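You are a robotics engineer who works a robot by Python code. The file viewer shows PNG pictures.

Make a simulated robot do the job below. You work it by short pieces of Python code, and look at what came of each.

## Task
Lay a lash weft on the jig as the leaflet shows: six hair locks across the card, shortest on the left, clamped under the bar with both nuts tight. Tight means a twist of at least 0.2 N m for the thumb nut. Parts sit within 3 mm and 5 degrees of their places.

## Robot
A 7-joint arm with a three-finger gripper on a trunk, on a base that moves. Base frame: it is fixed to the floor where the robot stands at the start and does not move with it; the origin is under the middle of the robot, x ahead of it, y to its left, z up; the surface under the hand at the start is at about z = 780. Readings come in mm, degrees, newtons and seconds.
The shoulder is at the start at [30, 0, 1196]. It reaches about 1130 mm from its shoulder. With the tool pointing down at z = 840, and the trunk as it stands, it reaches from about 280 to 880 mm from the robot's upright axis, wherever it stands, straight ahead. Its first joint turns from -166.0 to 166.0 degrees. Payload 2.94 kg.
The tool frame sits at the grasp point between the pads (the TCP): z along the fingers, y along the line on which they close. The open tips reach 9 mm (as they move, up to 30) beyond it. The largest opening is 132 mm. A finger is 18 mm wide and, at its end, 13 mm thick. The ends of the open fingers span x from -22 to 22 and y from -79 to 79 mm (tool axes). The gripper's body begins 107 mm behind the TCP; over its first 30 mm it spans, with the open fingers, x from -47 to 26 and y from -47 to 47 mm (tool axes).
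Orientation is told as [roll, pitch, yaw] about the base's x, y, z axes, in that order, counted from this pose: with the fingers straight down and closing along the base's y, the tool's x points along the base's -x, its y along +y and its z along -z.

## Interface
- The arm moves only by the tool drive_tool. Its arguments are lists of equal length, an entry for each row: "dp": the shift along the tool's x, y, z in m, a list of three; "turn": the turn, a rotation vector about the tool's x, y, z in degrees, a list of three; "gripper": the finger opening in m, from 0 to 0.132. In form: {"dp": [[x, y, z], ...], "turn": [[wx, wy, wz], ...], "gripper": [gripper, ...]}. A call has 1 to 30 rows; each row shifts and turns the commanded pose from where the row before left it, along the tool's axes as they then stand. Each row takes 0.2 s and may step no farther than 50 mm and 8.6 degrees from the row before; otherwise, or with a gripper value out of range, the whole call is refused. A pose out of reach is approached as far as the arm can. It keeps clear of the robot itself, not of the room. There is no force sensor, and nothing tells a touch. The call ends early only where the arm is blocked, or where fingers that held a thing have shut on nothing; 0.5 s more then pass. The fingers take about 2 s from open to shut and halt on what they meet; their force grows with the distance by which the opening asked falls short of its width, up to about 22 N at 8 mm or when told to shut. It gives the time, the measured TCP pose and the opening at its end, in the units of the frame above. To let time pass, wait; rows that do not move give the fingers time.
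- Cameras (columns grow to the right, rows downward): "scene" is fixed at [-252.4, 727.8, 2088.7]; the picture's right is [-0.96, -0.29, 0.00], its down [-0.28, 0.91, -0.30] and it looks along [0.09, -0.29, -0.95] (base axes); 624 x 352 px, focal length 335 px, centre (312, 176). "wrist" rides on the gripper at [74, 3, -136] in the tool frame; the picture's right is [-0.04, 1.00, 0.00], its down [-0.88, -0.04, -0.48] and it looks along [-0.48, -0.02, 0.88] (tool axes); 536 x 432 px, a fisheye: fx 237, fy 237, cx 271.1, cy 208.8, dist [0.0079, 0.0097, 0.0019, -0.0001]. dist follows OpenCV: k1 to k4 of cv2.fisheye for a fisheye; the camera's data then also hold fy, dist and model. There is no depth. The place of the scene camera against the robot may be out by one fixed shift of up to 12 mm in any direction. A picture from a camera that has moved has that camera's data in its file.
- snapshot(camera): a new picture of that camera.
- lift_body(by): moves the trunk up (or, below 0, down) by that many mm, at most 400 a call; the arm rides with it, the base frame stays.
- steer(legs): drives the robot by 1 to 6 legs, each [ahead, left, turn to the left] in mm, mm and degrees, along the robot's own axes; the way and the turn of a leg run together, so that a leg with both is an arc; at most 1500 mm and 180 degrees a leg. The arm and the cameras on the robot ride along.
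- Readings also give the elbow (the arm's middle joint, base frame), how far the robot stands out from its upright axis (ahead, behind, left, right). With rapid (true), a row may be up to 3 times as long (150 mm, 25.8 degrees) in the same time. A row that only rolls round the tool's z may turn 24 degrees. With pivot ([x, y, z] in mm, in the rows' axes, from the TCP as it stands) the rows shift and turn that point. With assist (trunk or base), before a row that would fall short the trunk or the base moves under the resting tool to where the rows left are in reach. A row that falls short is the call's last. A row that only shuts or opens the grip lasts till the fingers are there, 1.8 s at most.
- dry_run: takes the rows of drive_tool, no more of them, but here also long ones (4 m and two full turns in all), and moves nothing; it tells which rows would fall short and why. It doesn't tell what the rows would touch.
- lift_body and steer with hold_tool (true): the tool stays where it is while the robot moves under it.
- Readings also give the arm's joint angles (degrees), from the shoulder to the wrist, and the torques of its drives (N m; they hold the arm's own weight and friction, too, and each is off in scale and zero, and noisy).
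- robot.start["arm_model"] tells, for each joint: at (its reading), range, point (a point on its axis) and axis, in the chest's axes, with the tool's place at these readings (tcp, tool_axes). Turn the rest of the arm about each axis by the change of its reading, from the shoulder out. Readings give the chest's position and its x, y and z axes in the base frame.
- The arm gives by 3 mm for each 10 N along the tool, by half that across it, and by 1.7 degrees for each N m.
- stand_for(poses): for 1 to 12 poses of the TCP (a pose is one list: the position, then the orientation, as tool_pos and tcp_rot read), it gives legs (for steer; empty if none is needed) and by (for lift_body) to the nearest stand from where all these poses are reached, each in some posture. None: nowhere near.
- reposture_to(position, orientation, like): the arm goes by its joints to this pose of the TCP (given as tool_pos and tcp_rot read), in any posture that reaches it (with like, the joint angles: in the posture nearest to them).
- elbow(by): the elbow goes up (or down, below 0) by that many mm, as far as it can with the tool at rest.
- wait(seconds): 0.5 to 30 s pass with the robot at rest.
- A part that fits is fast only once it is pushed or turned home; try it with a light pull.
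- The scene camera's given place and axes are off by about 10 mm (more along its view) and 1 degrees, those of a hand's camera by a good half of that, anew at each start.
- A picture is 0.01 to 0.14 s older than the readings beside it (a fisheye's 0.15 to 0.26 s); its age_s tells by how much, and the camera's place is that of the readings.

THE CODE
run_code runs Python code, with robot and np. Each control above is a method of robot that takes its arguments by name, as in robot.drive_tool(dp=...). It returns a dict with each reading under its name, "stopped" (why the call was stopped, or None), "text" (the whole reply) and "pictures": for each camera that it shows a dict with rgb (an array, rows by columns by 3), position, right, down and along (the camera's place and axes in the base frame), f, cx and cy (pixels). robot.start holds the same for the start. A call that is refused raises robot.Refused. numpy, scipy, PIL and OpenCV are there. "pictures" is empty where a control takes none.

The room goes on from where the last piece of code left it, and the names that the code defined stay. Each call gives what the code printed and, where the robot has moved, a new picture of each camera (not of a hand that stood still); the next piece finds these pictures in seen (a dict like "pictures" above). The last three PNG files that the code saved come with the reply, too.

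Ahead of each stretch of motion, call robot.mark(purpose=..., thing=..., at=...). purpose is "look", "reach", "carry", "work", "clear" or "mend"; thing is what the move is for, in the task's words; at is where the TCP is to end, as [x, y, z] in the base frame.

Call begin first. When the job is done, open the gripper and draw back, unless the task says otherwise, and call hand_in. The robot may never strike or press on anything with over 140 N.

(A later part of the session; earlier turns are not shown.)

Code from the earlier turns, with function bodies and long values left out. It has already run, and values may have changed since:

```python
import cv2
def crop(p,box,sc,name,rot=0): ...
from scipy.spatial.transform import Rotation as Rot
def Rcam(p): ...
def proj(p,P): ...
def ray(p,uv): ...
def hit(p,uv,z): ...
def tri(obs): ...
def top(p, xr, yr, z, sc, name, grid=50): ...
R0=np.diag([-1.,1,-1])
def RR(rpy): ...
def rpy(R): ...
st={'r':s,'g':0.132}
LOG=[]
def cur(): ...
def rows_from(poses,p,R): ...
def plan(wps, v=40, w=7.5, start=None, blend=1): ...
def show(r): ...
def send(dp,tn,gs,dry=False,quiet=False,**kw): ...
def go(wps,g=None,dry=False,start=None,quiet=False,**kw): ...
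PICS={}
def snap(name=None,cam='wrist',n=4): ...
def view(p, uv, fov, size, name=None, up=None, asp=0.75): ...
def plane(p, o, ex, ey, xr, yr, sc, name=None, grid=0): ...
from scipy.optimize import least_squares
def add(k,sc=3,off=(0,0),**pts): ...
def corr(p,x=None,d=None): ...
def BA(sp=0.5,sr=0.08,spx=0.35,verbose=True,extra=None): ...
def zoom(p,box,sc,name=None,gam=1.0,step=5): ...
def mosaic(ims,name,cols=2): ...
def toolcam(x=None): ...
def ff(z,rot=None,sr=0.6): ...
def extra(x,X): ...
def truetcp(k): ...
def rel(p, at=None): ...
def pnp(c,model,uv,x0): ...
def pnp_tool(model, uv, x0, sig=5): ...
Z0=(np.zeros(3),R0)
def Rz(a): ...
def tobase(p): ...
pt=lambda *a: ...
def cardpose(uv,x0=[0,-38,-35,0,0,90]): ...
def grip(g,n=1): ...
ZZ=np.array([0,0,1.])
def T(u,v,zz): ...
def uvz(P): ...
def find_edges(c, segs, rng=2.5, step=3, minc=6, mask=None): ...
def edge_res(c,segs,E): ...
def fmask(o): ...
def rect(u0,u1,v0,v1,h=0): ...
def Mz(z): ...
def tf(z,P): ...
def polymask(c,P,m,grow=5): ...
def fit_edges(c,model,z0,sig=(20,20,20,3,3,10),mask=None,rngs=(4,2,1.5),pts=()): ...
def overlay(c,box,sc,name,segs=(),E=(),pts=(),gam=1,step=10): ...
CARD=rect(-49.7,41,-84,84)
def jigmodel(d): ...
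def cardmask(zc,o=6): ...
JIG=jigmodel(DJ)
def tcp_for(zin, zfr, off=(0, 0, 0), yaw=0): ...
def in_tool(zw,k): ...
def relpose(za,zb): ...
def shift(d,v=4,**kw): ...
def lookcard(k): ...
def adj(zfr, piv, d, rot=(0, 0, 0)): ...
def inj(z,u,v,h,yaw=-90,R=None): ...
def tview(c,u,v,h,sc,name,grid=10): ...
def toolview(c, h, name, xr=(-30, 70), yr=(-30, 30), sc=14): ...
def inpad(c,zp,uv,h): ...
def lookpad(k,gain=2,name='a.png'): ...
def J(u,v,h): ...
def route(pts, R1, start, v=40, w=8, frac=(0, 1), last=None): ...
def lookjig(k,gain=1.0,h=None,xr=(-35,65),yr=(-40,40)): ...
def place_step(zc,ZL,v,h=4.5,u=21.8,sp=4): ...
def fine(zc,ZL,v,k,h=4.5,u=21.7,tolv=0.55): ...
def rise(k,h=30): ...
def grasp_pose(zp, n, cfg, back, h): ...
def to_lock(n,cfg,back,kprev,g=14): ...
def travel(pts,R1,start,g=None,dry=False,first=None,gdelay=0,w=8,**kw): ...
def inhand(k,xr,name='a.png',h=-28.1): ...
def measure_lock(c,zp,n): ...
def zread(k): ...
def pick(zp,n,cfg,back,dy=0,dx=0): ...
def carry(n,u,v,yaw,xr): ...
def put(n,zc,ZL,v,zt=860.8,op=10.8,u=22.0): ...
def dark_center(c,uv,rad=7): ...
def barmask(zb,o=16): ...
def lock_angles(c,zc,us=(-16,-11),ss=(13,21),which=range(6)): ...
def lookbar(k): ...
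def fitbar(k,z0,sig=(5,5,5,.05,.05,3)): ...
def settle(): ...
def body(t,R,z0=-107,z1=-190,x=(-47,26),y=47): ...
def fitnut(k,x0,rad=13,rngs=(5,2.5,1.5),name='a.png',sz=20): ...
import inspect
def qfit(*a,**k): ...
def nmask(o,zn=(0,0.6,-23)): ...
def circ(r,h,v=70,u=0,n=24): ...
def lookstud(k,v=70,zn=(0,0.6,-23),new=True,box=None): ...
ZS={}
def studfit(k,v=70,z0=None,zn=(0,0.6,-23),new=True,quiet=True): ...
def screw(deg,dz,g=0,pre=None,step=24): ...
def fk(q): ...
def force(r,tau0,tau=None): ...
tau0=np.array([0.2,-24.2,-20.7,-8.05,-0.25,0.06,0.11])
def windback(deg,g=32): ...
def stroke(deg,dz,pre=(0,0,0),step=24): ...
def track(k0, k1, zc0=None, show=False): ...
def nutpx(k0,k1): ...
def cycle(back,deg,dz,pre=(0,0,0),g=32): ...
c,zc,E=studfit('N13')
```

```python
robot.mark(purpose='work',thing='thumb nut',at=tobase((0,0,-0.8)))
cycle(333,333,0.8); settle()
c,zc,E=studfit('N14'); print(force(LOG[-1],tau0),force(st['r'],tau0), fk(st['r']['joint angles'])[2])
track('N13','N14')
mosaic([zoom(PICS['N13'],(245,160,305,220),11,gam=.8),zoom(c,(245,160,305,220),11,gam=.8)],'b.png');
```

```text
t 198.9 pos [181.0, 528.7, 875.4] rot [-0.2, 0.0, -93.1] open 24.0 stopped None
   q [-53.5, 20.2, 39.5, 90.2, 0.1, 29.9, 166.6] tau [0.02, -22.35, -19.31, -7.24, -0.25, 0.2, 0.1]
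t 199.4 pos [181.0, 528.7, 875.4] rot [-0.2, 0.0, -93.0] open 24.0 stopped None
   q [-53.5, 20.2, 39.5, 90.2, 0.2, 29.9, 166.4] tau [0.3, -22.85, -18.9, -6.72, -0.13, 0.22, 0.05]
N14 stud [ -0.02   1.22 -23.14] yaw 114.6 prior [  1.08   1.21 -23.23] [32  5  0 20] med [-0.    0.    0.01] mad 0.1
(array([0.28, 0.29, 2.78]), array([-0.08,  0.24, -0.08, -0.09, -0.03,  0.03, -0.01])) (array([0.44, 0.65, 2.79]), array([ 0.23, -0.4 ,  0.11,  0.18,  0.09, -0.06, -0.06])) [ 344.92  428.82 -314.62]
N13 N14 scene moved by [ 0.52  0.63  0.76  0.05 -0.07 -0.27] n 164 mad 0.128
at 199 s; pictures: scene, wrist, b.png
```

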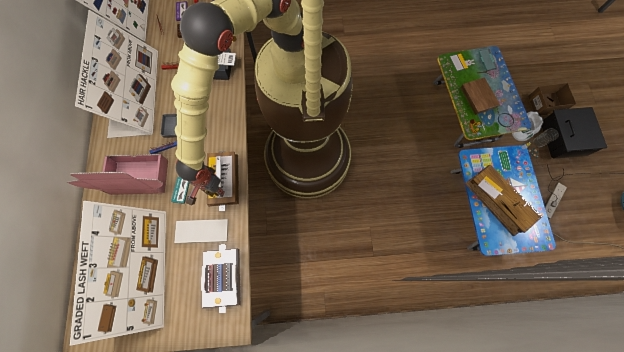

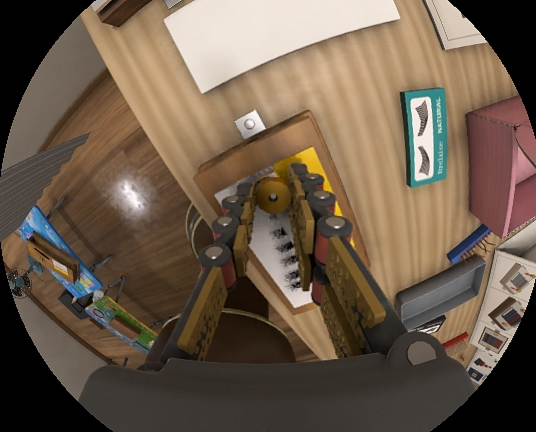

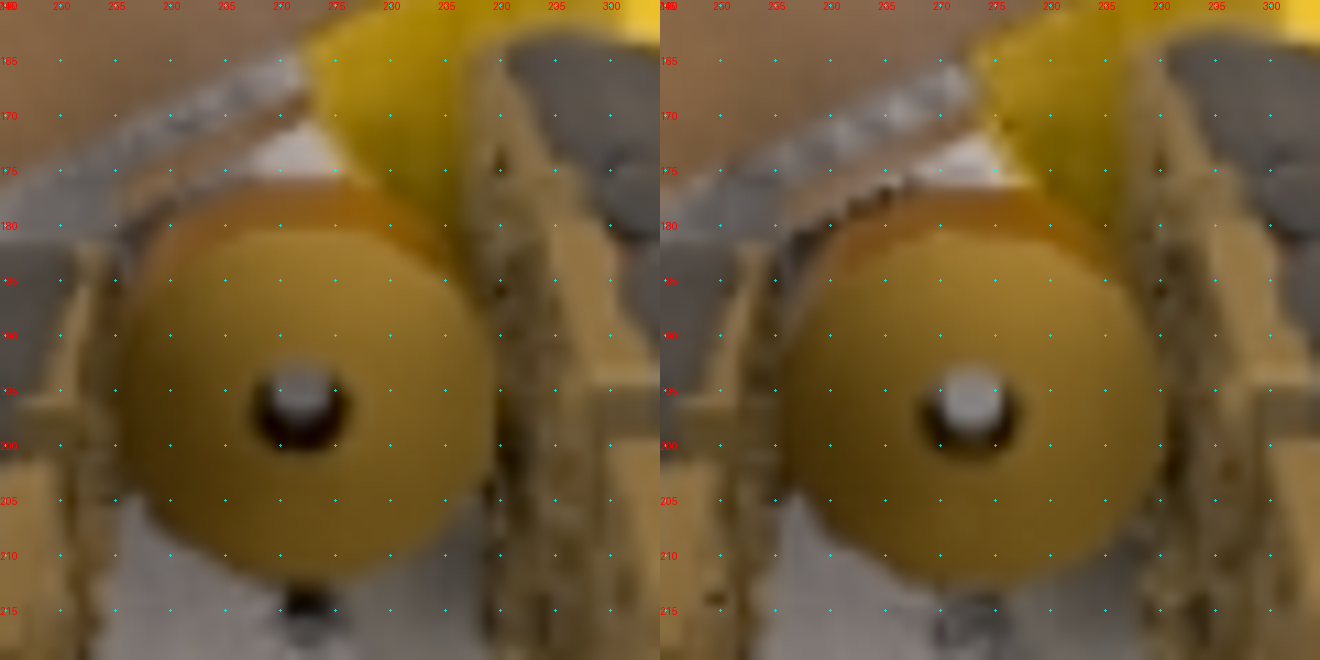

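```python
robot.mark(purpose='work',thing='thumb nut',at=tobase((0,0,-0.3)))
cycle(333,333,0.7,pre=(0,0,0.4)); settle()
c,zc,E=studfit('N15'); print(force(LOG[-1],tau0),force(st['r'],tau0), fk(st['r']['joint angles'])[2])
track('N14','N15')
mosaic([zoom(PICS['N14'],(245,160,305,220),11,gam=.8),zoom(c,(245,160,305,220),11,gam=.8)],'b.png');
```

```text
t 206.9 pos [180.8, 528.8, 874.9] rot [0.1, 0.0, -93.1] open 24.6 stopped None
   q [-53.6, 20.2, 39.4, 90.3, -0.4, 29.7, 167.1] tau [1.28, -24.54, -19.87, -7.15, -0.38, 0.09, 0.24]
t 207.4 pos [180.8, 528.7, 874.9] rot [0.1, 0.0, -93.1] open 24.6 stopped None
   q [-53.6, 20.1, 39.5, 90.4, -0.3, 29.6, 167.1] tau [1.97, -23.81, -20.28, -7.58, -0.52, 0.18, 0.03]
N15 stud [ -0.28   1.15 -22.25] yaw 114.8 prior [  0.62   0.76 -23.76] [32  5  0 20] med [ 0.   -0.01  0.02] mad 0.1
(array([-1.32,  0.96,  0.62]), array([ 0.26, -0.86,  0.24,  0.4 ,  0.09, -0.14,  0.13])) (array([-2.46,  1.18,  0.46]), array([ 0.33, -0.01, -0.04,  0.08,  0.12, -0.02, -0.08])) [ 345.02  428.57 -314.54]
N14 N15 scene moved by [ 0.03  0.08  0.46 -0.25 -0.05  0.07] n 174 mad 0.081
at 207 s; pictures: scene, wrist, b.png
```

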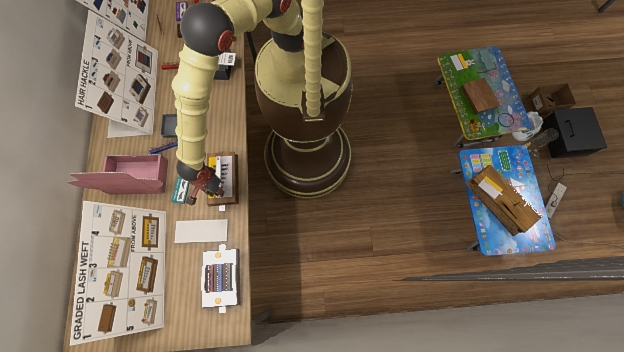

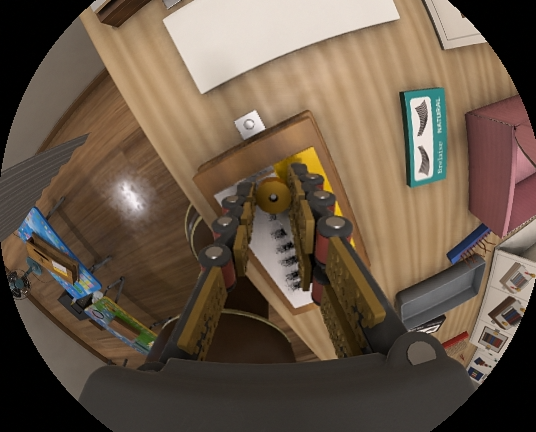

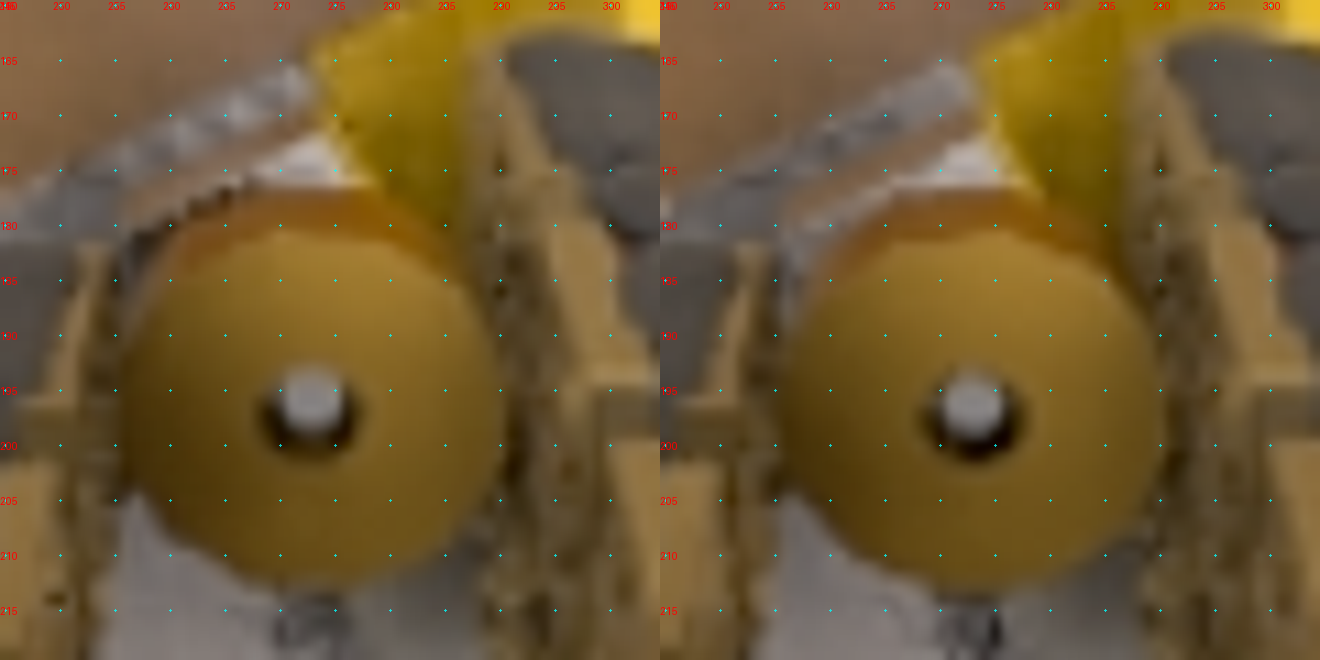

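```python
for r in LOG:
    if 130<r['time']<144: print(r['time'],r['tool_pos'],r['opening'],r['joint torques'])
robot.mark(purpose='work',thing='thumb nut',at=tobase((0,0,0)))
screw(3.5,0); settle(); settle()
c,zc,E=studfit('N16'); track('N15','N16')
mosaic([zoom(PICS['N15'],(245,160,305,220),11,gam=.8),zoom(c,(245,160,305,220),11,gam=.8)],'b.png');
```

```text
131.0 [208.2, 461.6, 892.0] 16.1 [0.62, -21.69, -19.78, -7.09, -0.18, -0.01, 0.11]
132.7 [208.5, 462.9, 884.3] 16.1 [0.03, -14.74, -14.08, -5.87, -0.17, -1.15, 0.07]
133.7 [206.3, 461.6, 887.2] 16.1 [0.97, -20.94, -19.91, -7.14, -0.2, 0.07, 0.07]
134.1 [205.2, 464.7, 886.2] 16.1 [-0.14, -21.41, -19.56, -7.0, -0.35, 0.01, 0.17]
135.9 [207.7, 464.5, 878.4] 16.1 [0.38, -22.18, -19.32, -6.44, -0.21, 0.0, 0.07]
137.1 [206.2, 463.9, 870.1] 16.1 [-0.39, -20.26, -18.59, -6.42, -0.32, 0.09, 0.14]
138.8 [206.0, 464.8, 862.9] 16.1 [-0.09, -22.5, -19.16, -6.72, -0.31, -0.01, 0.14]
140.2 [206.3, 465.3, 862.7] 20.9 [0.49, -22.07, -19.51, -6.34, -0.18, 0.13, 0.05]
143.6 [207.7, 462.6, 867.7] 0.1 [0.2, -20.25, -18.28, -6.65, -0.29, -0.07, 0.18]
t 208.0 pos [180.9, 529.1, 874.9] rot [0.1, 0.0, -96.4] open 24.6 stopped None
   q [-53.6, 20.2, 39.4, 90.2, -0.2, 29.8, 170.2] tau [0.19, -23.94, -20.3, -7.47, -0.33, 0.25, 0.24]
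t 208.5 pos [180.9, 529.1, 874.9] rot [0.1, 0.0, -96.4] open 24.6 stopped None
   q [-53.6, 20.2, 39.4, 90.3, -0.2, 29.8, 170.3] tau [0.05, -24.63, -19.77, -6.73, -0.23, 0.15, 0.33]
t 209.0 pos [180.9, 529.0, 874.9] rot [0.1, 0.0, -96.4] open 24.6 stopped None
   q [-53.6, 20.2, 39.4, 90.3, -0.2, 29.8, 170.4] tau [0.07, -24.05, -19.95, -6.96, -0.08, 0.36, 0.16]
N16 stud [  0.46   1.42 -22.95] yaw 117.8 prior [  0.71   0.72 -23.39] [26  5  0 18] med [ 0.01 -0.02  0.03] mad 0.11
N15 N16 scene moved by [ 0.    0.19  0.14 -0.04 -0.    3.25] n 166 mad 0.261
at 209 s; pictures: scene, wrist, b.png
```

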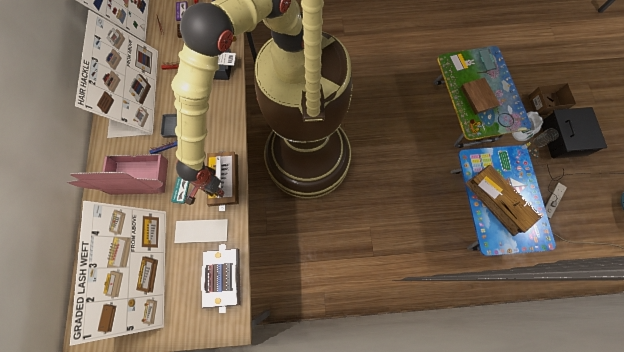

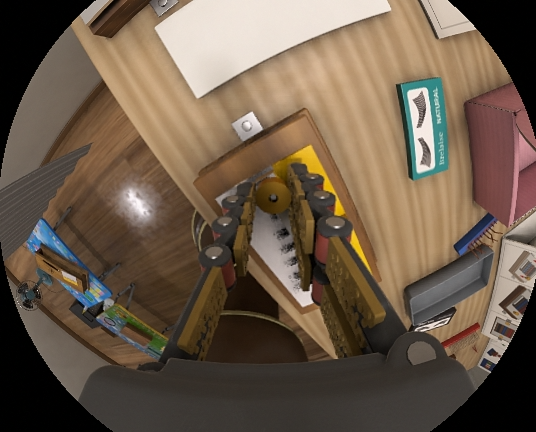

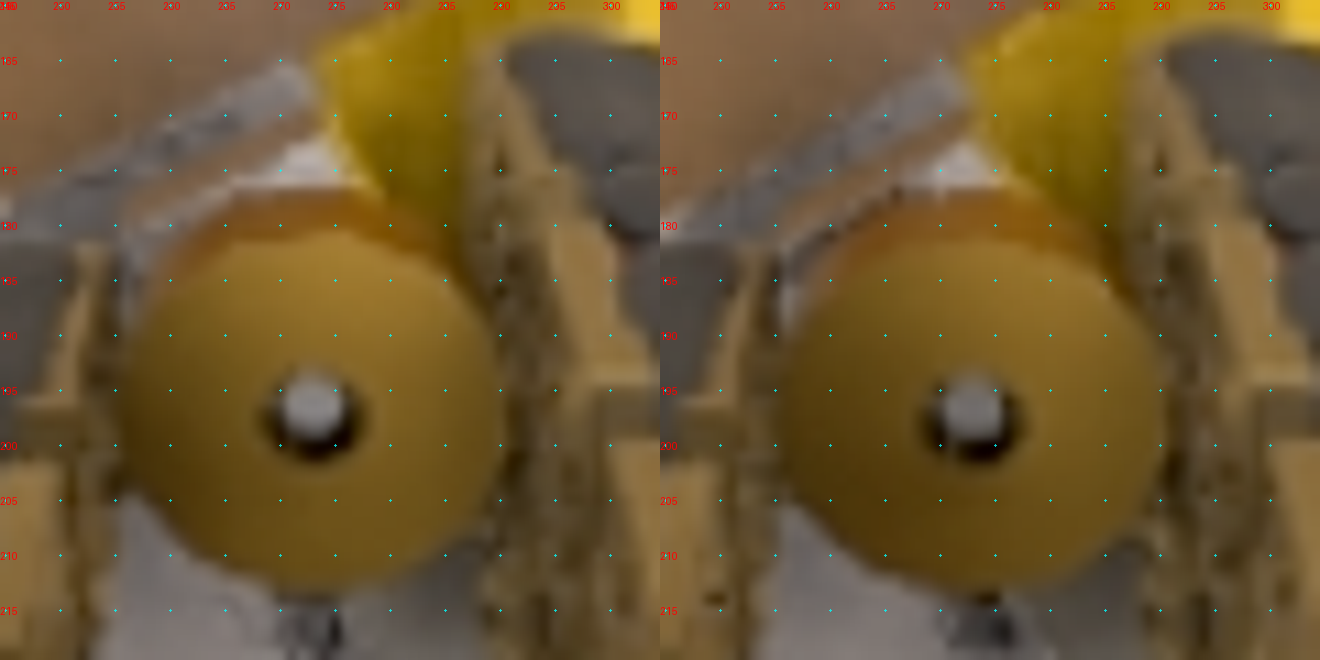

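```python
def reads(n=2):
    rs=[st['r']]
    for i in range(n): rs.append(robot.wait(seconds=0.5)); st['r']=rs[-1]
    t=np.array([r['joint torques'] for r in rs]); r=rs[-1]
    print('t',r['time'],'yaw',r['tcp_rot'][2],'lag',round((r['tcp_rot'][2]-st['yaw']+180)%360-180,2),'open',r['opening'],'tau7',t[:,6],'mean',round(t[:,6].mean()-0.11,3),'F',force(r,tau0,t.mean(0))[0]); return t[:,6].mean()-0.11
robot.mark(purpose='work',thing='thumb nut',at=tobase((0,0,0)))
cycle(96,6,0); t7=reads(1)
for i in range(6):
    if t7>0.3: break
    st['yaw']-=6; send([[0,0,0]],[[0,0,6]],[0],quiet=True); t7=reads(1)
c,zc,E=studfit('N17')
mosaic([zoom(PICS['N16'],(245,160,305,220),11,gam=.8),zoom(c,(245,160,305,220),11,gam=.8)],'b.png');
```

```text
t 212.0 pos [179.9, 528.6, 875.4] rot [-0.3, 0.0, -5.9] open 24.6 stopped None
   q [-53.6, 20.5, 39.2, 90.2, -0.2, 30.1, 79.8] tau [0.68, -25.1, -22.59, -9.93, -0.28, -1.14, 0.21]
t 212.5 yaw -6.0 lag 0.5 open 24.6 tau7 [0.21 0.2 ] mean 0.095 F [-1.43 -3.55  0.96]
t 213.6 yaw -12.4 lag 0.1 open 23.9 tau7 [0.22 0.15] mean 0.075 F [-1.69 -3.3   0.76]
t 214.7 yaw -18.2 lag 0.3 open 23.9 tau7 [0.14 0.22] mean 0.07 F [-3.61 -0.65  0.24]
t 215.7 yaw -23.8 lag 0.7 open 24.5 tau7 [0.51 0.43] mean 0.36 F [-2.26 -0.79 -0.06]
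N17 stud [  1.65  -0.36 -21.98] yaw 45.4 prior [  1.99   0.05 -24.17] [56 14 15 16] med [ 0.   -0.19  0.1  -0.01] mad 0.09
at 216 s; pictures: scene, wrist, b.png
```

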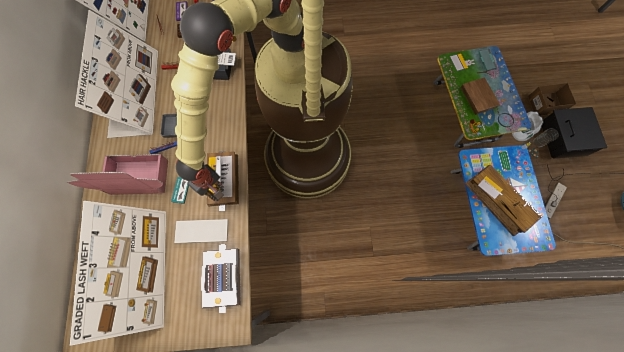

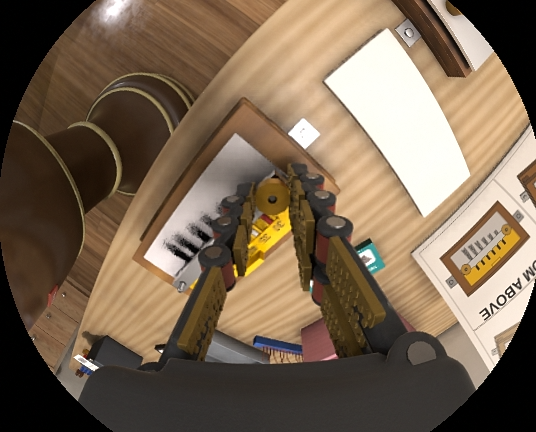

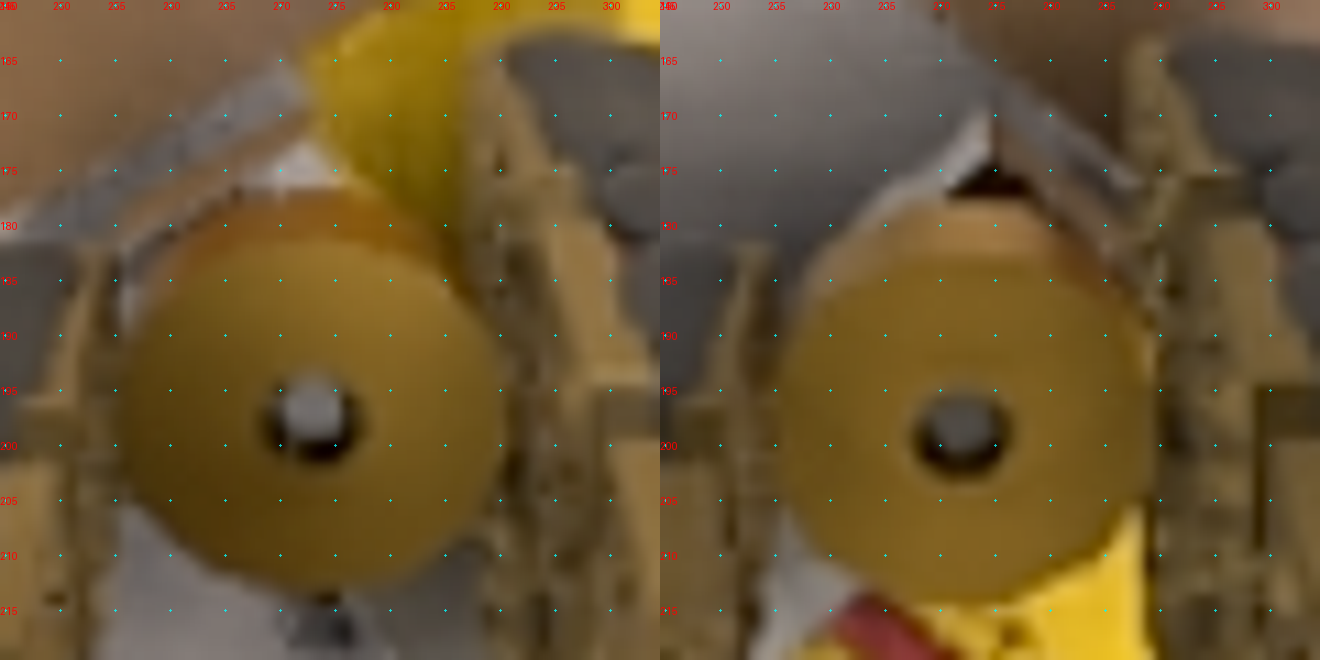

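```python
cand=[]
for k,p in PICS.items():
    if p.get('model')=='fisheye':
        d=np.linalg.norm(p['position']-T(308,-328,791)); cand.append((round(d),k))
print(sorted(cand)[:6])
k=sorted(cand)[1][1]
tview(corr(k),(250,400),(-420,-220),791,6,'a.png',10)
S=snap('S_N17','scene',n=8)
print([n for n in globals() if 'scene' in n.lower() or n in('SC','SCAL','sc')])
crop(S,(150,0,260,90),10,'b.png'); print(st['yaw'],proj(S,T(308,-328,791)))
```

```text
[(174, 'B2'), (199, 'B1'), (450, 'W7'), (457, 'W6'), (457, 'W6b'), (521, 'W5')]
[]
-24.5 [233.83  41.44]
at 216 s; pictures: a.png, b.png
```

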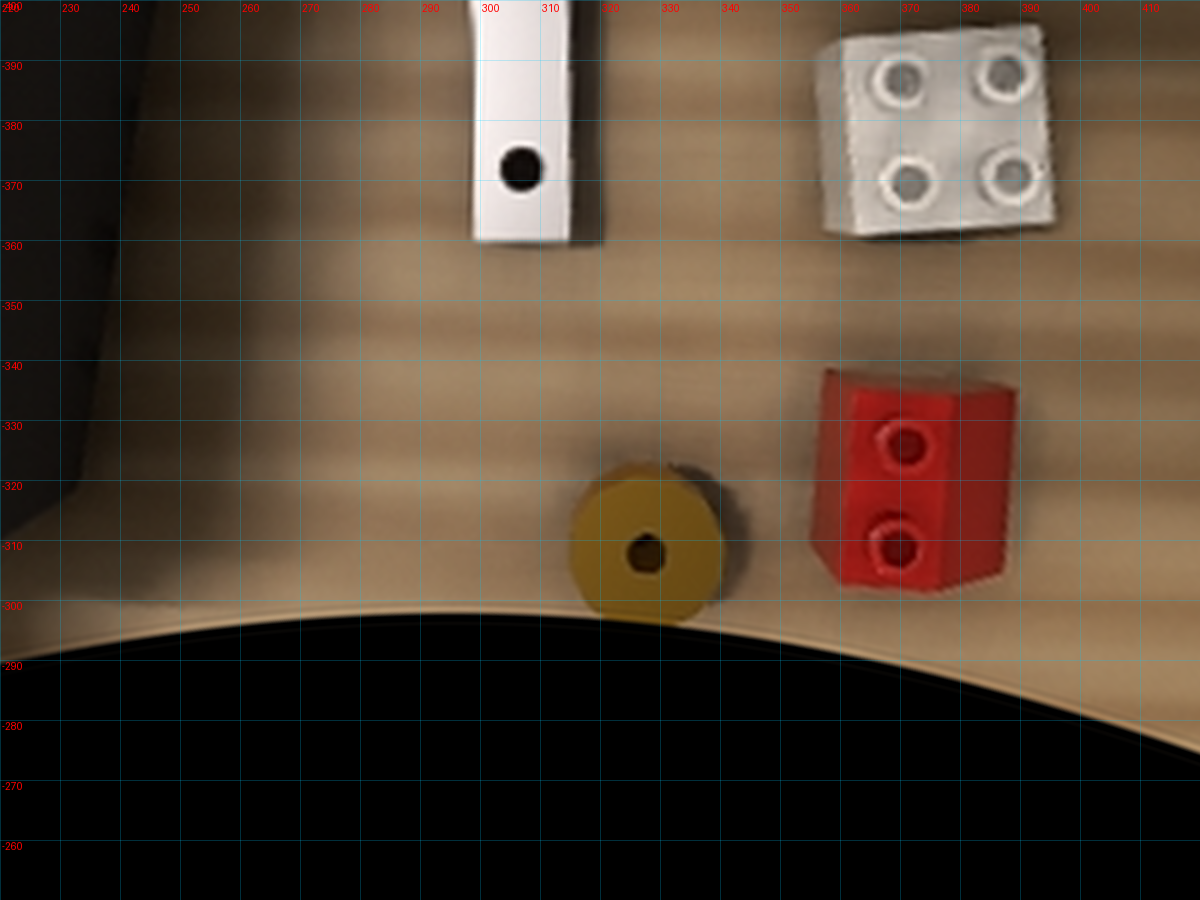

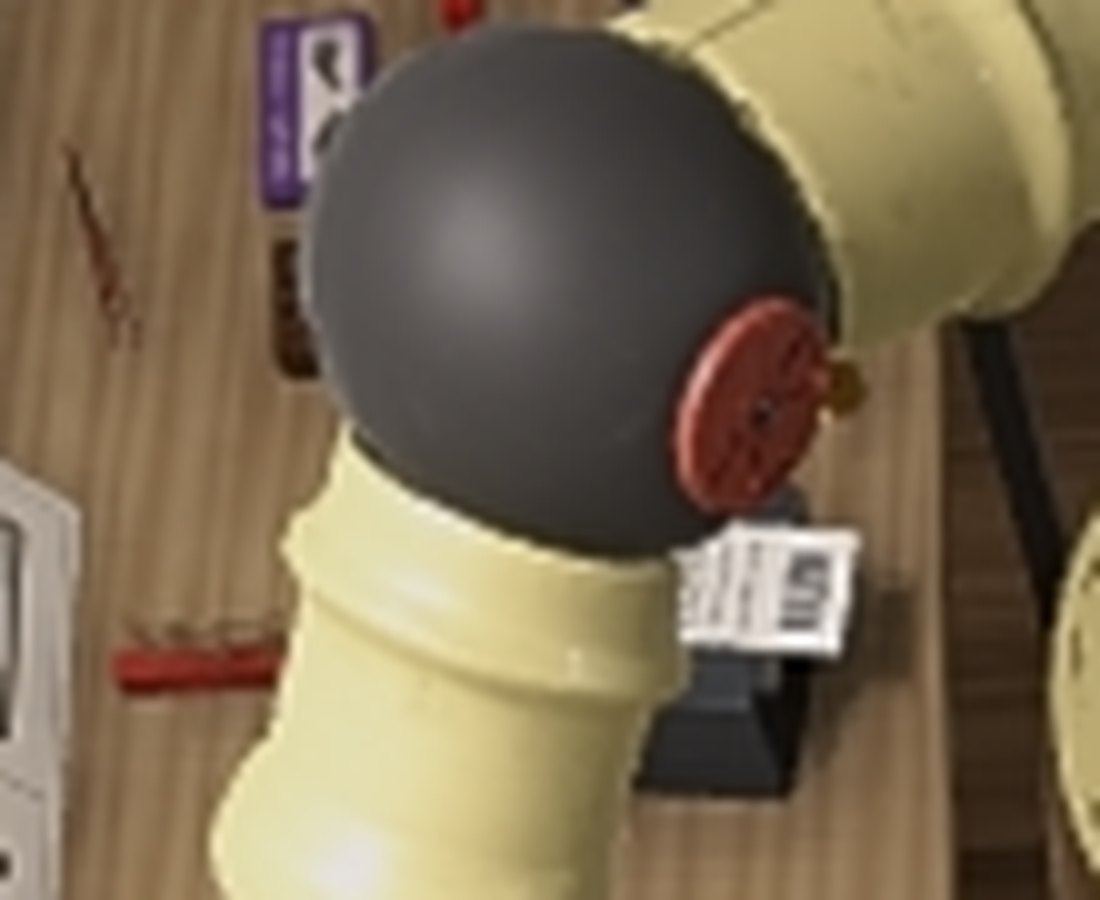

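```python
start=truetcp('N17'); up=start[0]+ZZ*42
pts=[T(435,230,928),T(455,-30,928),T(405,-240,926),T(318,-324,905),T(308,-328,850)]
wps=[(up,[0,0,-24.5],22)]+[(p_,[0,0,y_]) for p_,y_ in zip(pts,(12,58,95,111.6,111.6))]; wps[-1]=wps[-1]+(25,)
poses=plan(wps,start=start,v=45,w=8,blend=2); dp,tn=rows_from(poses,*start); print(len(dp))
r=robot.dry_run(dp=dp,turn=tn,gripper=[.034]*len(dp)); print(r['text'])
if 'every row' in r['text']:
    robot.mark(purpose='clear',thing='thumb nut',at=start[0].round(1).tolist())
    grip(34)
    robot.mark(purpose='reach',thing='second thumb nut',at=pts[-1].round(1).tolist())
    send(dp,tn,[.034]*len(dp)); st['yaw']=111.6; settle()
    W=snap('M1'); crop(W,(0,0,536,432),2,'c.png')
    x0=in_tool(np.r_[T(308,-328,791),0,0,0],'M1')[:3]; st['nut_free']=True
    zn=qfit('M1',x0); print(x0,zn)
```

```text
25
every row is in reach
t 216.8 pos [181.2, 529.3, 874.2] rot [0.3, 0.0, -24.2] open 33.5 stopped None
   q [-53.5, 20.1, 39.4, 90.5, -0.2, 29.4, 98.0] tau [-0.23, -24.73, -19.97, -7.51, -0.31, -0.11, 0.16]
t 222.8 pos [402.5, -194.2, 849.1] rot [-0.4, -0.2, 111.1] open 33.5 stopped None
   q [49.2, 11.1, 46.5, 104.2, 1.3, 17.7, -141.3] tau [-0.06, -19.35, -17.35, -4.9, -0.32, -0.02, 0.13]
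t 223.3 pos [402.5, -194.2, 849.1] rot [-0.4, -0.2, 111.1] open 33.5 stopped None
   q [49.2, 11.2, 46.5, 104.2, 1.3, 17.7, -141.4] tau [0.17, -19.04, -17.76, -5.21, -0.27, 0.09, 0.13]
[  0.54  -6.42 -58.69] [  1.03  -5.53 -58.02   0.4    0.2   -0.  ]
at 223 s; pictures: scene, wrist, c.png, a.png
```

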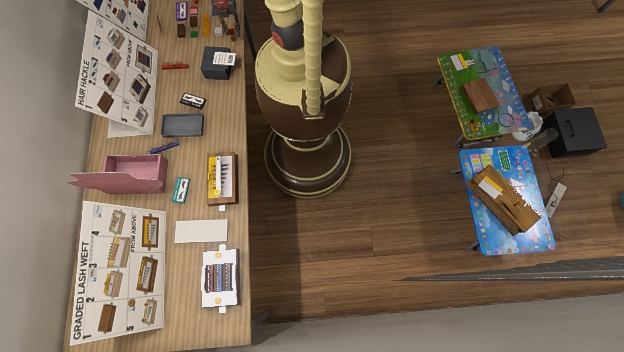

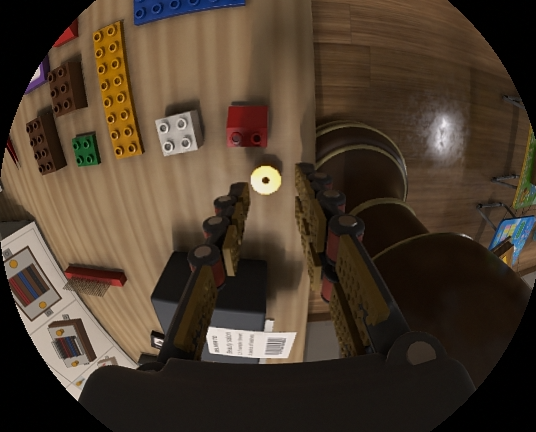

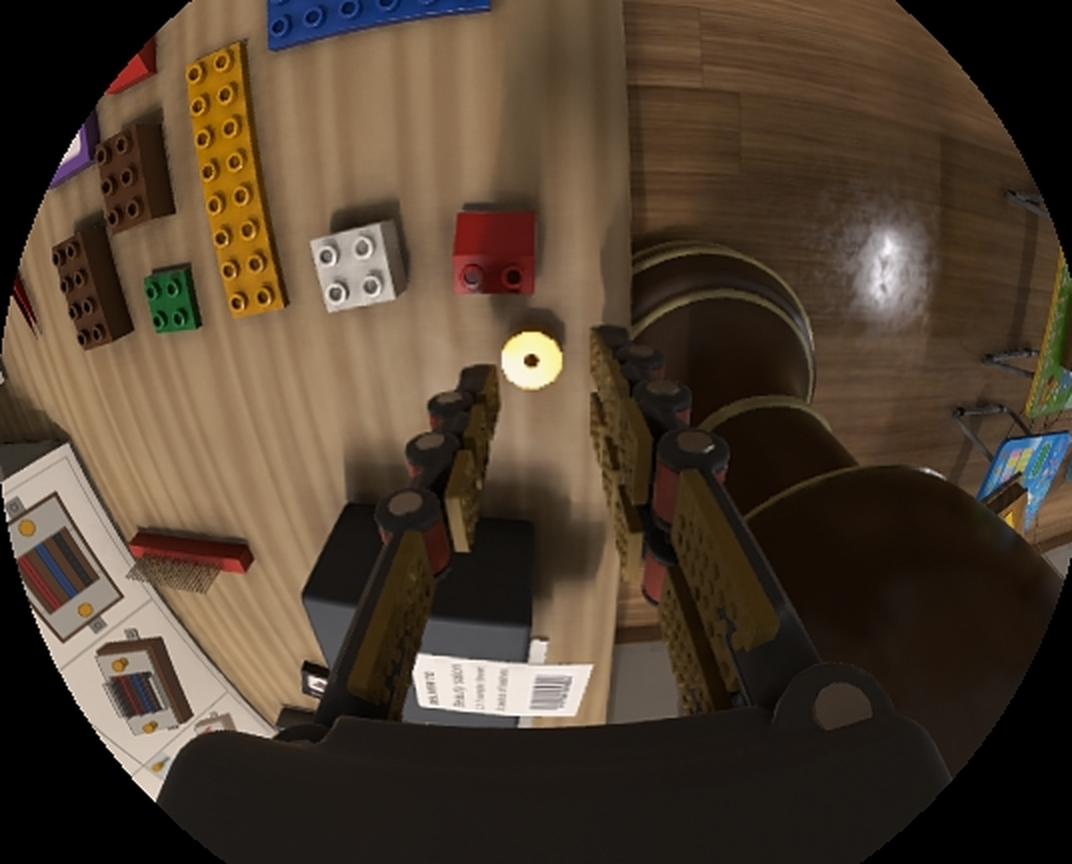

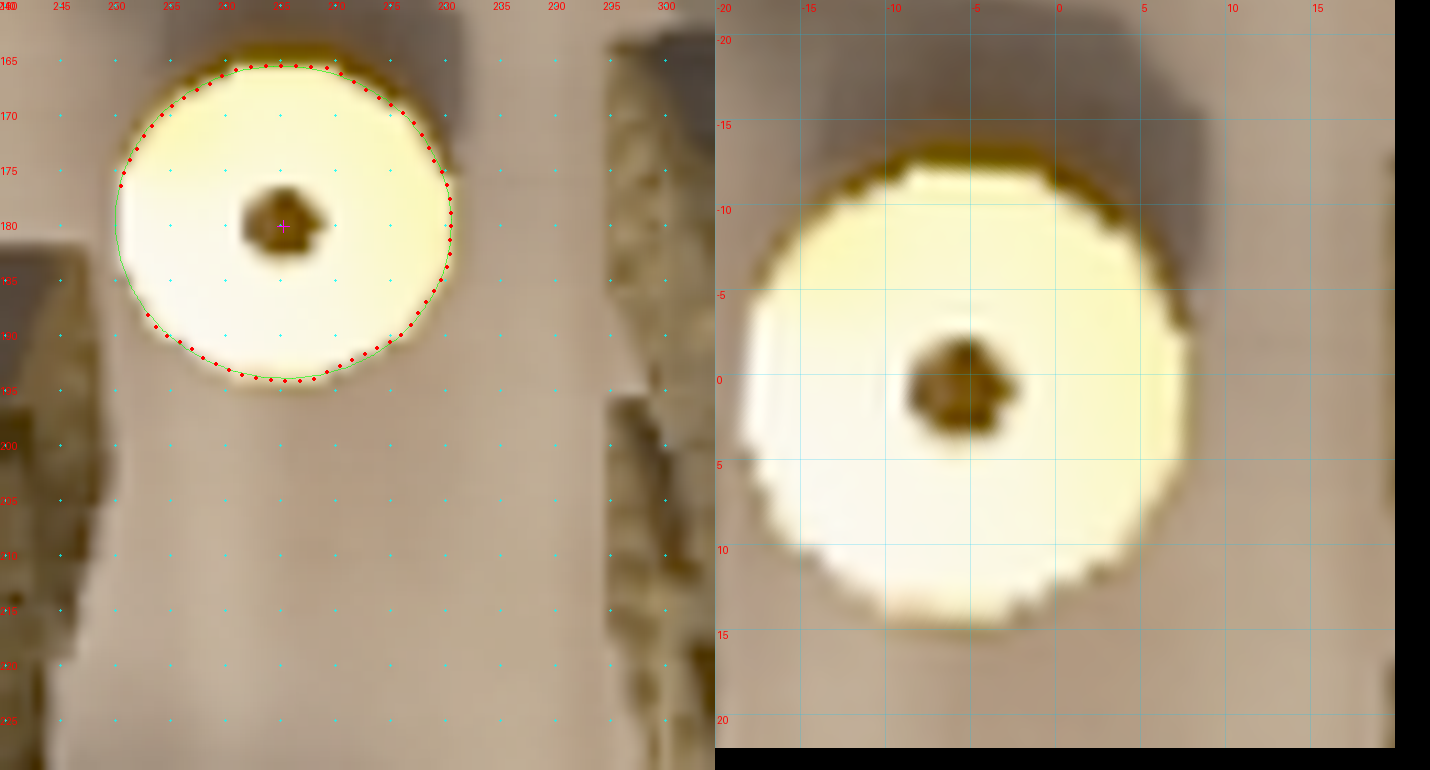

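```python
d=np.array([1.1,-5.8,-35.2]); Rl=Rot.from_euler('xyz',[0.4,0.2,0],degrees=True).as_matrix()@R0
robot.mark(purpose='reach',thing='second thumb nut',at=tobase(d))
go([((1.1,-5.8,-18),Rl,12),(d,Rl,7)],start=Z0)
grip(0); settle()
W=snap('M2'); crop(W,(0,0,536,432),2,'c.png')
mosaic([zoom(PICS['N4'],(245,160,305,220),11,gam=.8),zoom(W,(245,160,305,220),11,gam=.8)],'b.png')
print(qfit('M2',(0,0.6,-23),rngs=(1.5,1.5)))
```

```text
t 224.9 pos [408.4, -190.1, 815.4] rot [-0.1, 0.3, 111.1] open 33.5 stopped None
   q [48.1, 15.4, 48.3, 101.4, -0.1, 14.4, -139.0] tau [0.59, -19.58, -17.26, -4.59, -0.16, 0.02, 0.07]
t 225.9 pos [408.3, -190.1, 815.7] rot [-0.1, 0.2, 111.1] open 24.5 stopped None
   q [48.0, 15.4, 48.3, 101.4, -0.1, 14.6, -138.9] tau [0.2, -19.99, -17.34, -4.29, -0.24, 0.05, 0.13]
t 226.4 pos [408.3, -190.1, 815.7] rot [-0.1, 0.2, 111.1] open 24.5 stopped None
   q [48.0, 15.4, 48.3, 101.4, -0.1, 14.5, -138.9] tau [0.25, -19.95, -17.41, -4.24, -0.21, 0.11, 0.09]
[  1.19   0.87 -24.49   0.1   -0.2   -0.  ]
at 226 s; pictures: scene, wrist, c.png, b.png, a.png
```

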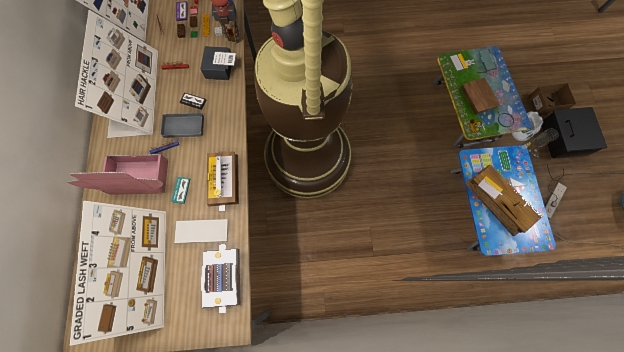

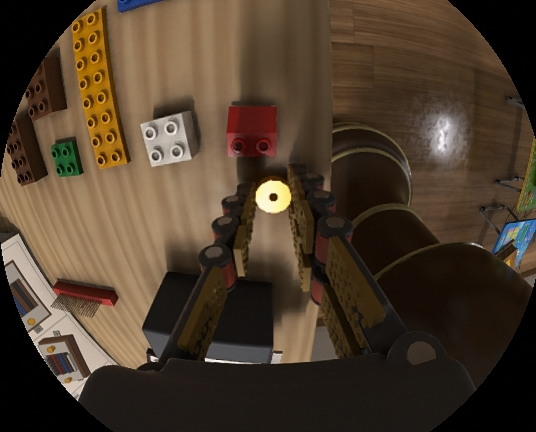

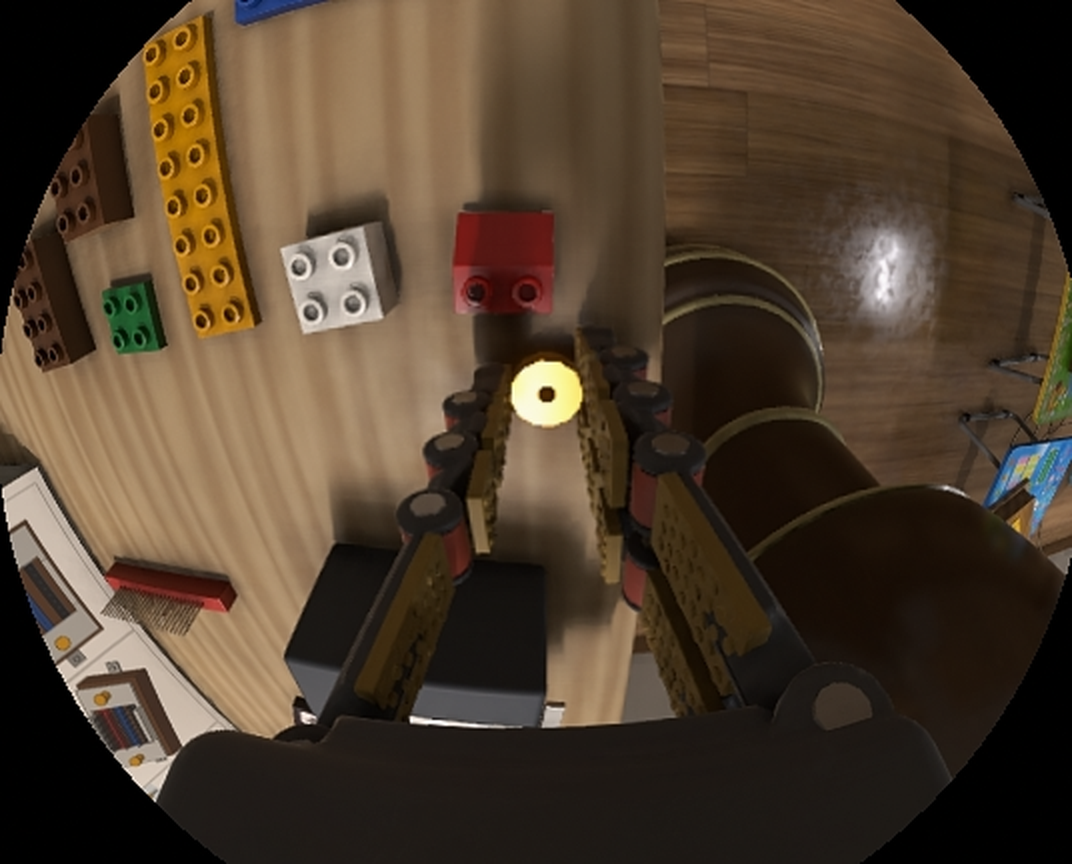

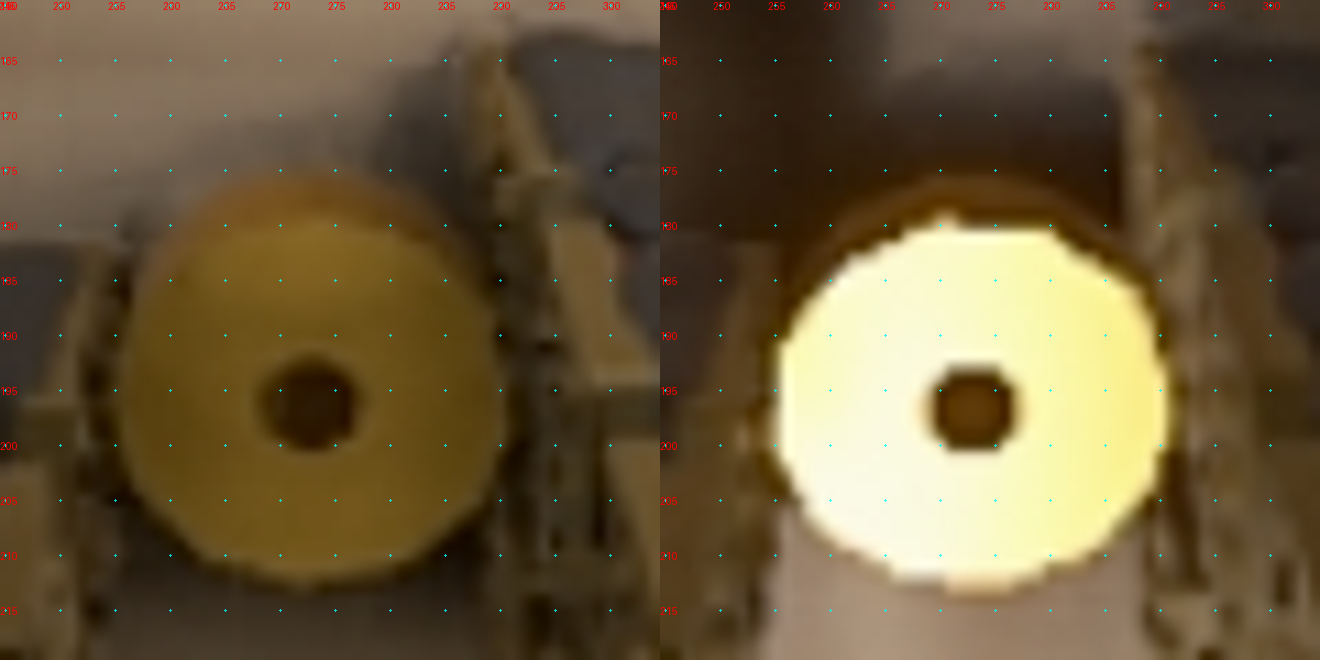

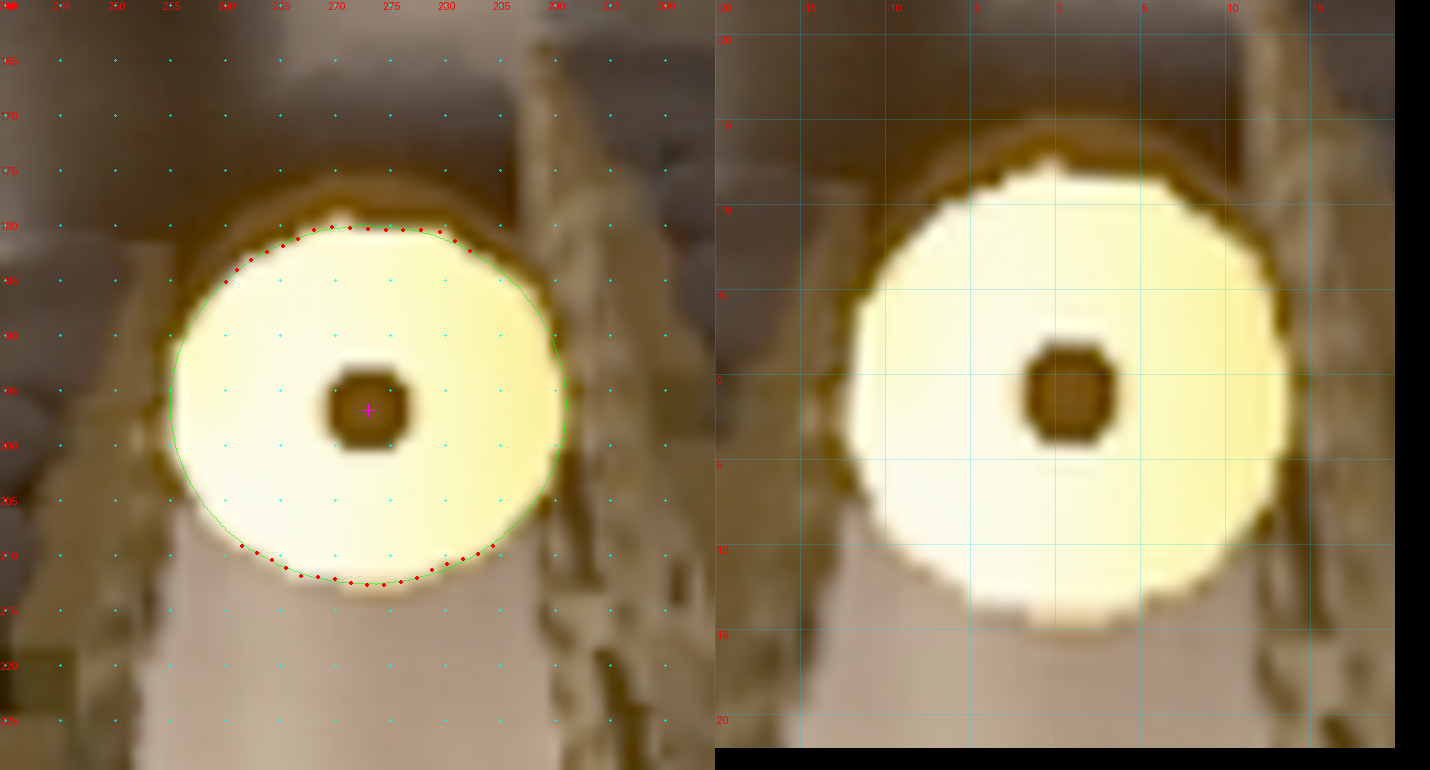

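```python
start=truetcp('M2'); up=start[0]+ZZ*60
pts=[T(335,-312,920),T(405,-230,933),T(445,-30,933),T(420,170,931),J(0,-70,105)]
wps=[(up,[0,0,111.2],25)]+[(p_,[0,0,y_]) for p_,y_ in zip(pts,(118,137,171,205,228))]
poses=plan(wps,start=start,v=45,w=8,blend=2); dp,tn=rows_from(poses,*start); print(len(dp))
r=robot.dry_run(dp=dp,turn=tn,gripper=[0]*len(dp)); print(r['text'])
if 'every row' in r['text']:
    robot.mark(purpose='carry',thing='second thumb nut',at=pts[-1].round(1).tolist())
    send(dp,tn,[0]*len(dp)); st['yaw']=228; settle()
    c,zc,E=studfit('M3',-70); crop(c,(0,0,536,432),2,'c.png')
    M=np.vstack([circ(3,25.8,-70),circ(3,14,-70)]); px=proj(c,tf(zc,(0,-70,22))).round().astype(int); box=(px[0]-17,px[1]-15,px[0]+18,px[1]+15)
    mosaic([overlay(c,box,18,None,tf(zc,M),[],[],gam=1,step=5),zoom(c,box,18)],'a.png')
    mosaic([zoom(PICS['M2'],(245,160,305,220),11,gam=.8),zoom(c,(245,160,305,220),11,gam=.8)],'b.png')
```

```text
20
every row is in reach
t 231.5 pos [233.0, 396.6, 926.8] rot [0.0, -0.2, -132.0] open 24.5 stopped None
   q [-42.0, 3.6, 42.5, 106.2, 0.2, 27.5, -166.0] tau [0.71, -17.96, -18.19, -6.94, -0.2, -0.02, 0.13]
t 232.0 pos [233.0, 396.6, 926.7] rot [0.0, -0.3, -132.1] open 24.5 stopped None
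   q [-42.1, 3.7, 42.5, 106.2, 0.1, 27.5, -165.9] tau [0.58, -17.9, -18.56, -7.11, -0.24, 0.02, 0.11]
M3 stud [ -2.82  -0.16 -73.42] yaw 153.7 prior [ -0.71  -0.21 -74.64] [38 51 13 23] med [-0.01  0.08 -0.    0.1 ] mad 0.09
at 232 s; pictures: scene, wrist, c.png, a.png, b.png
```

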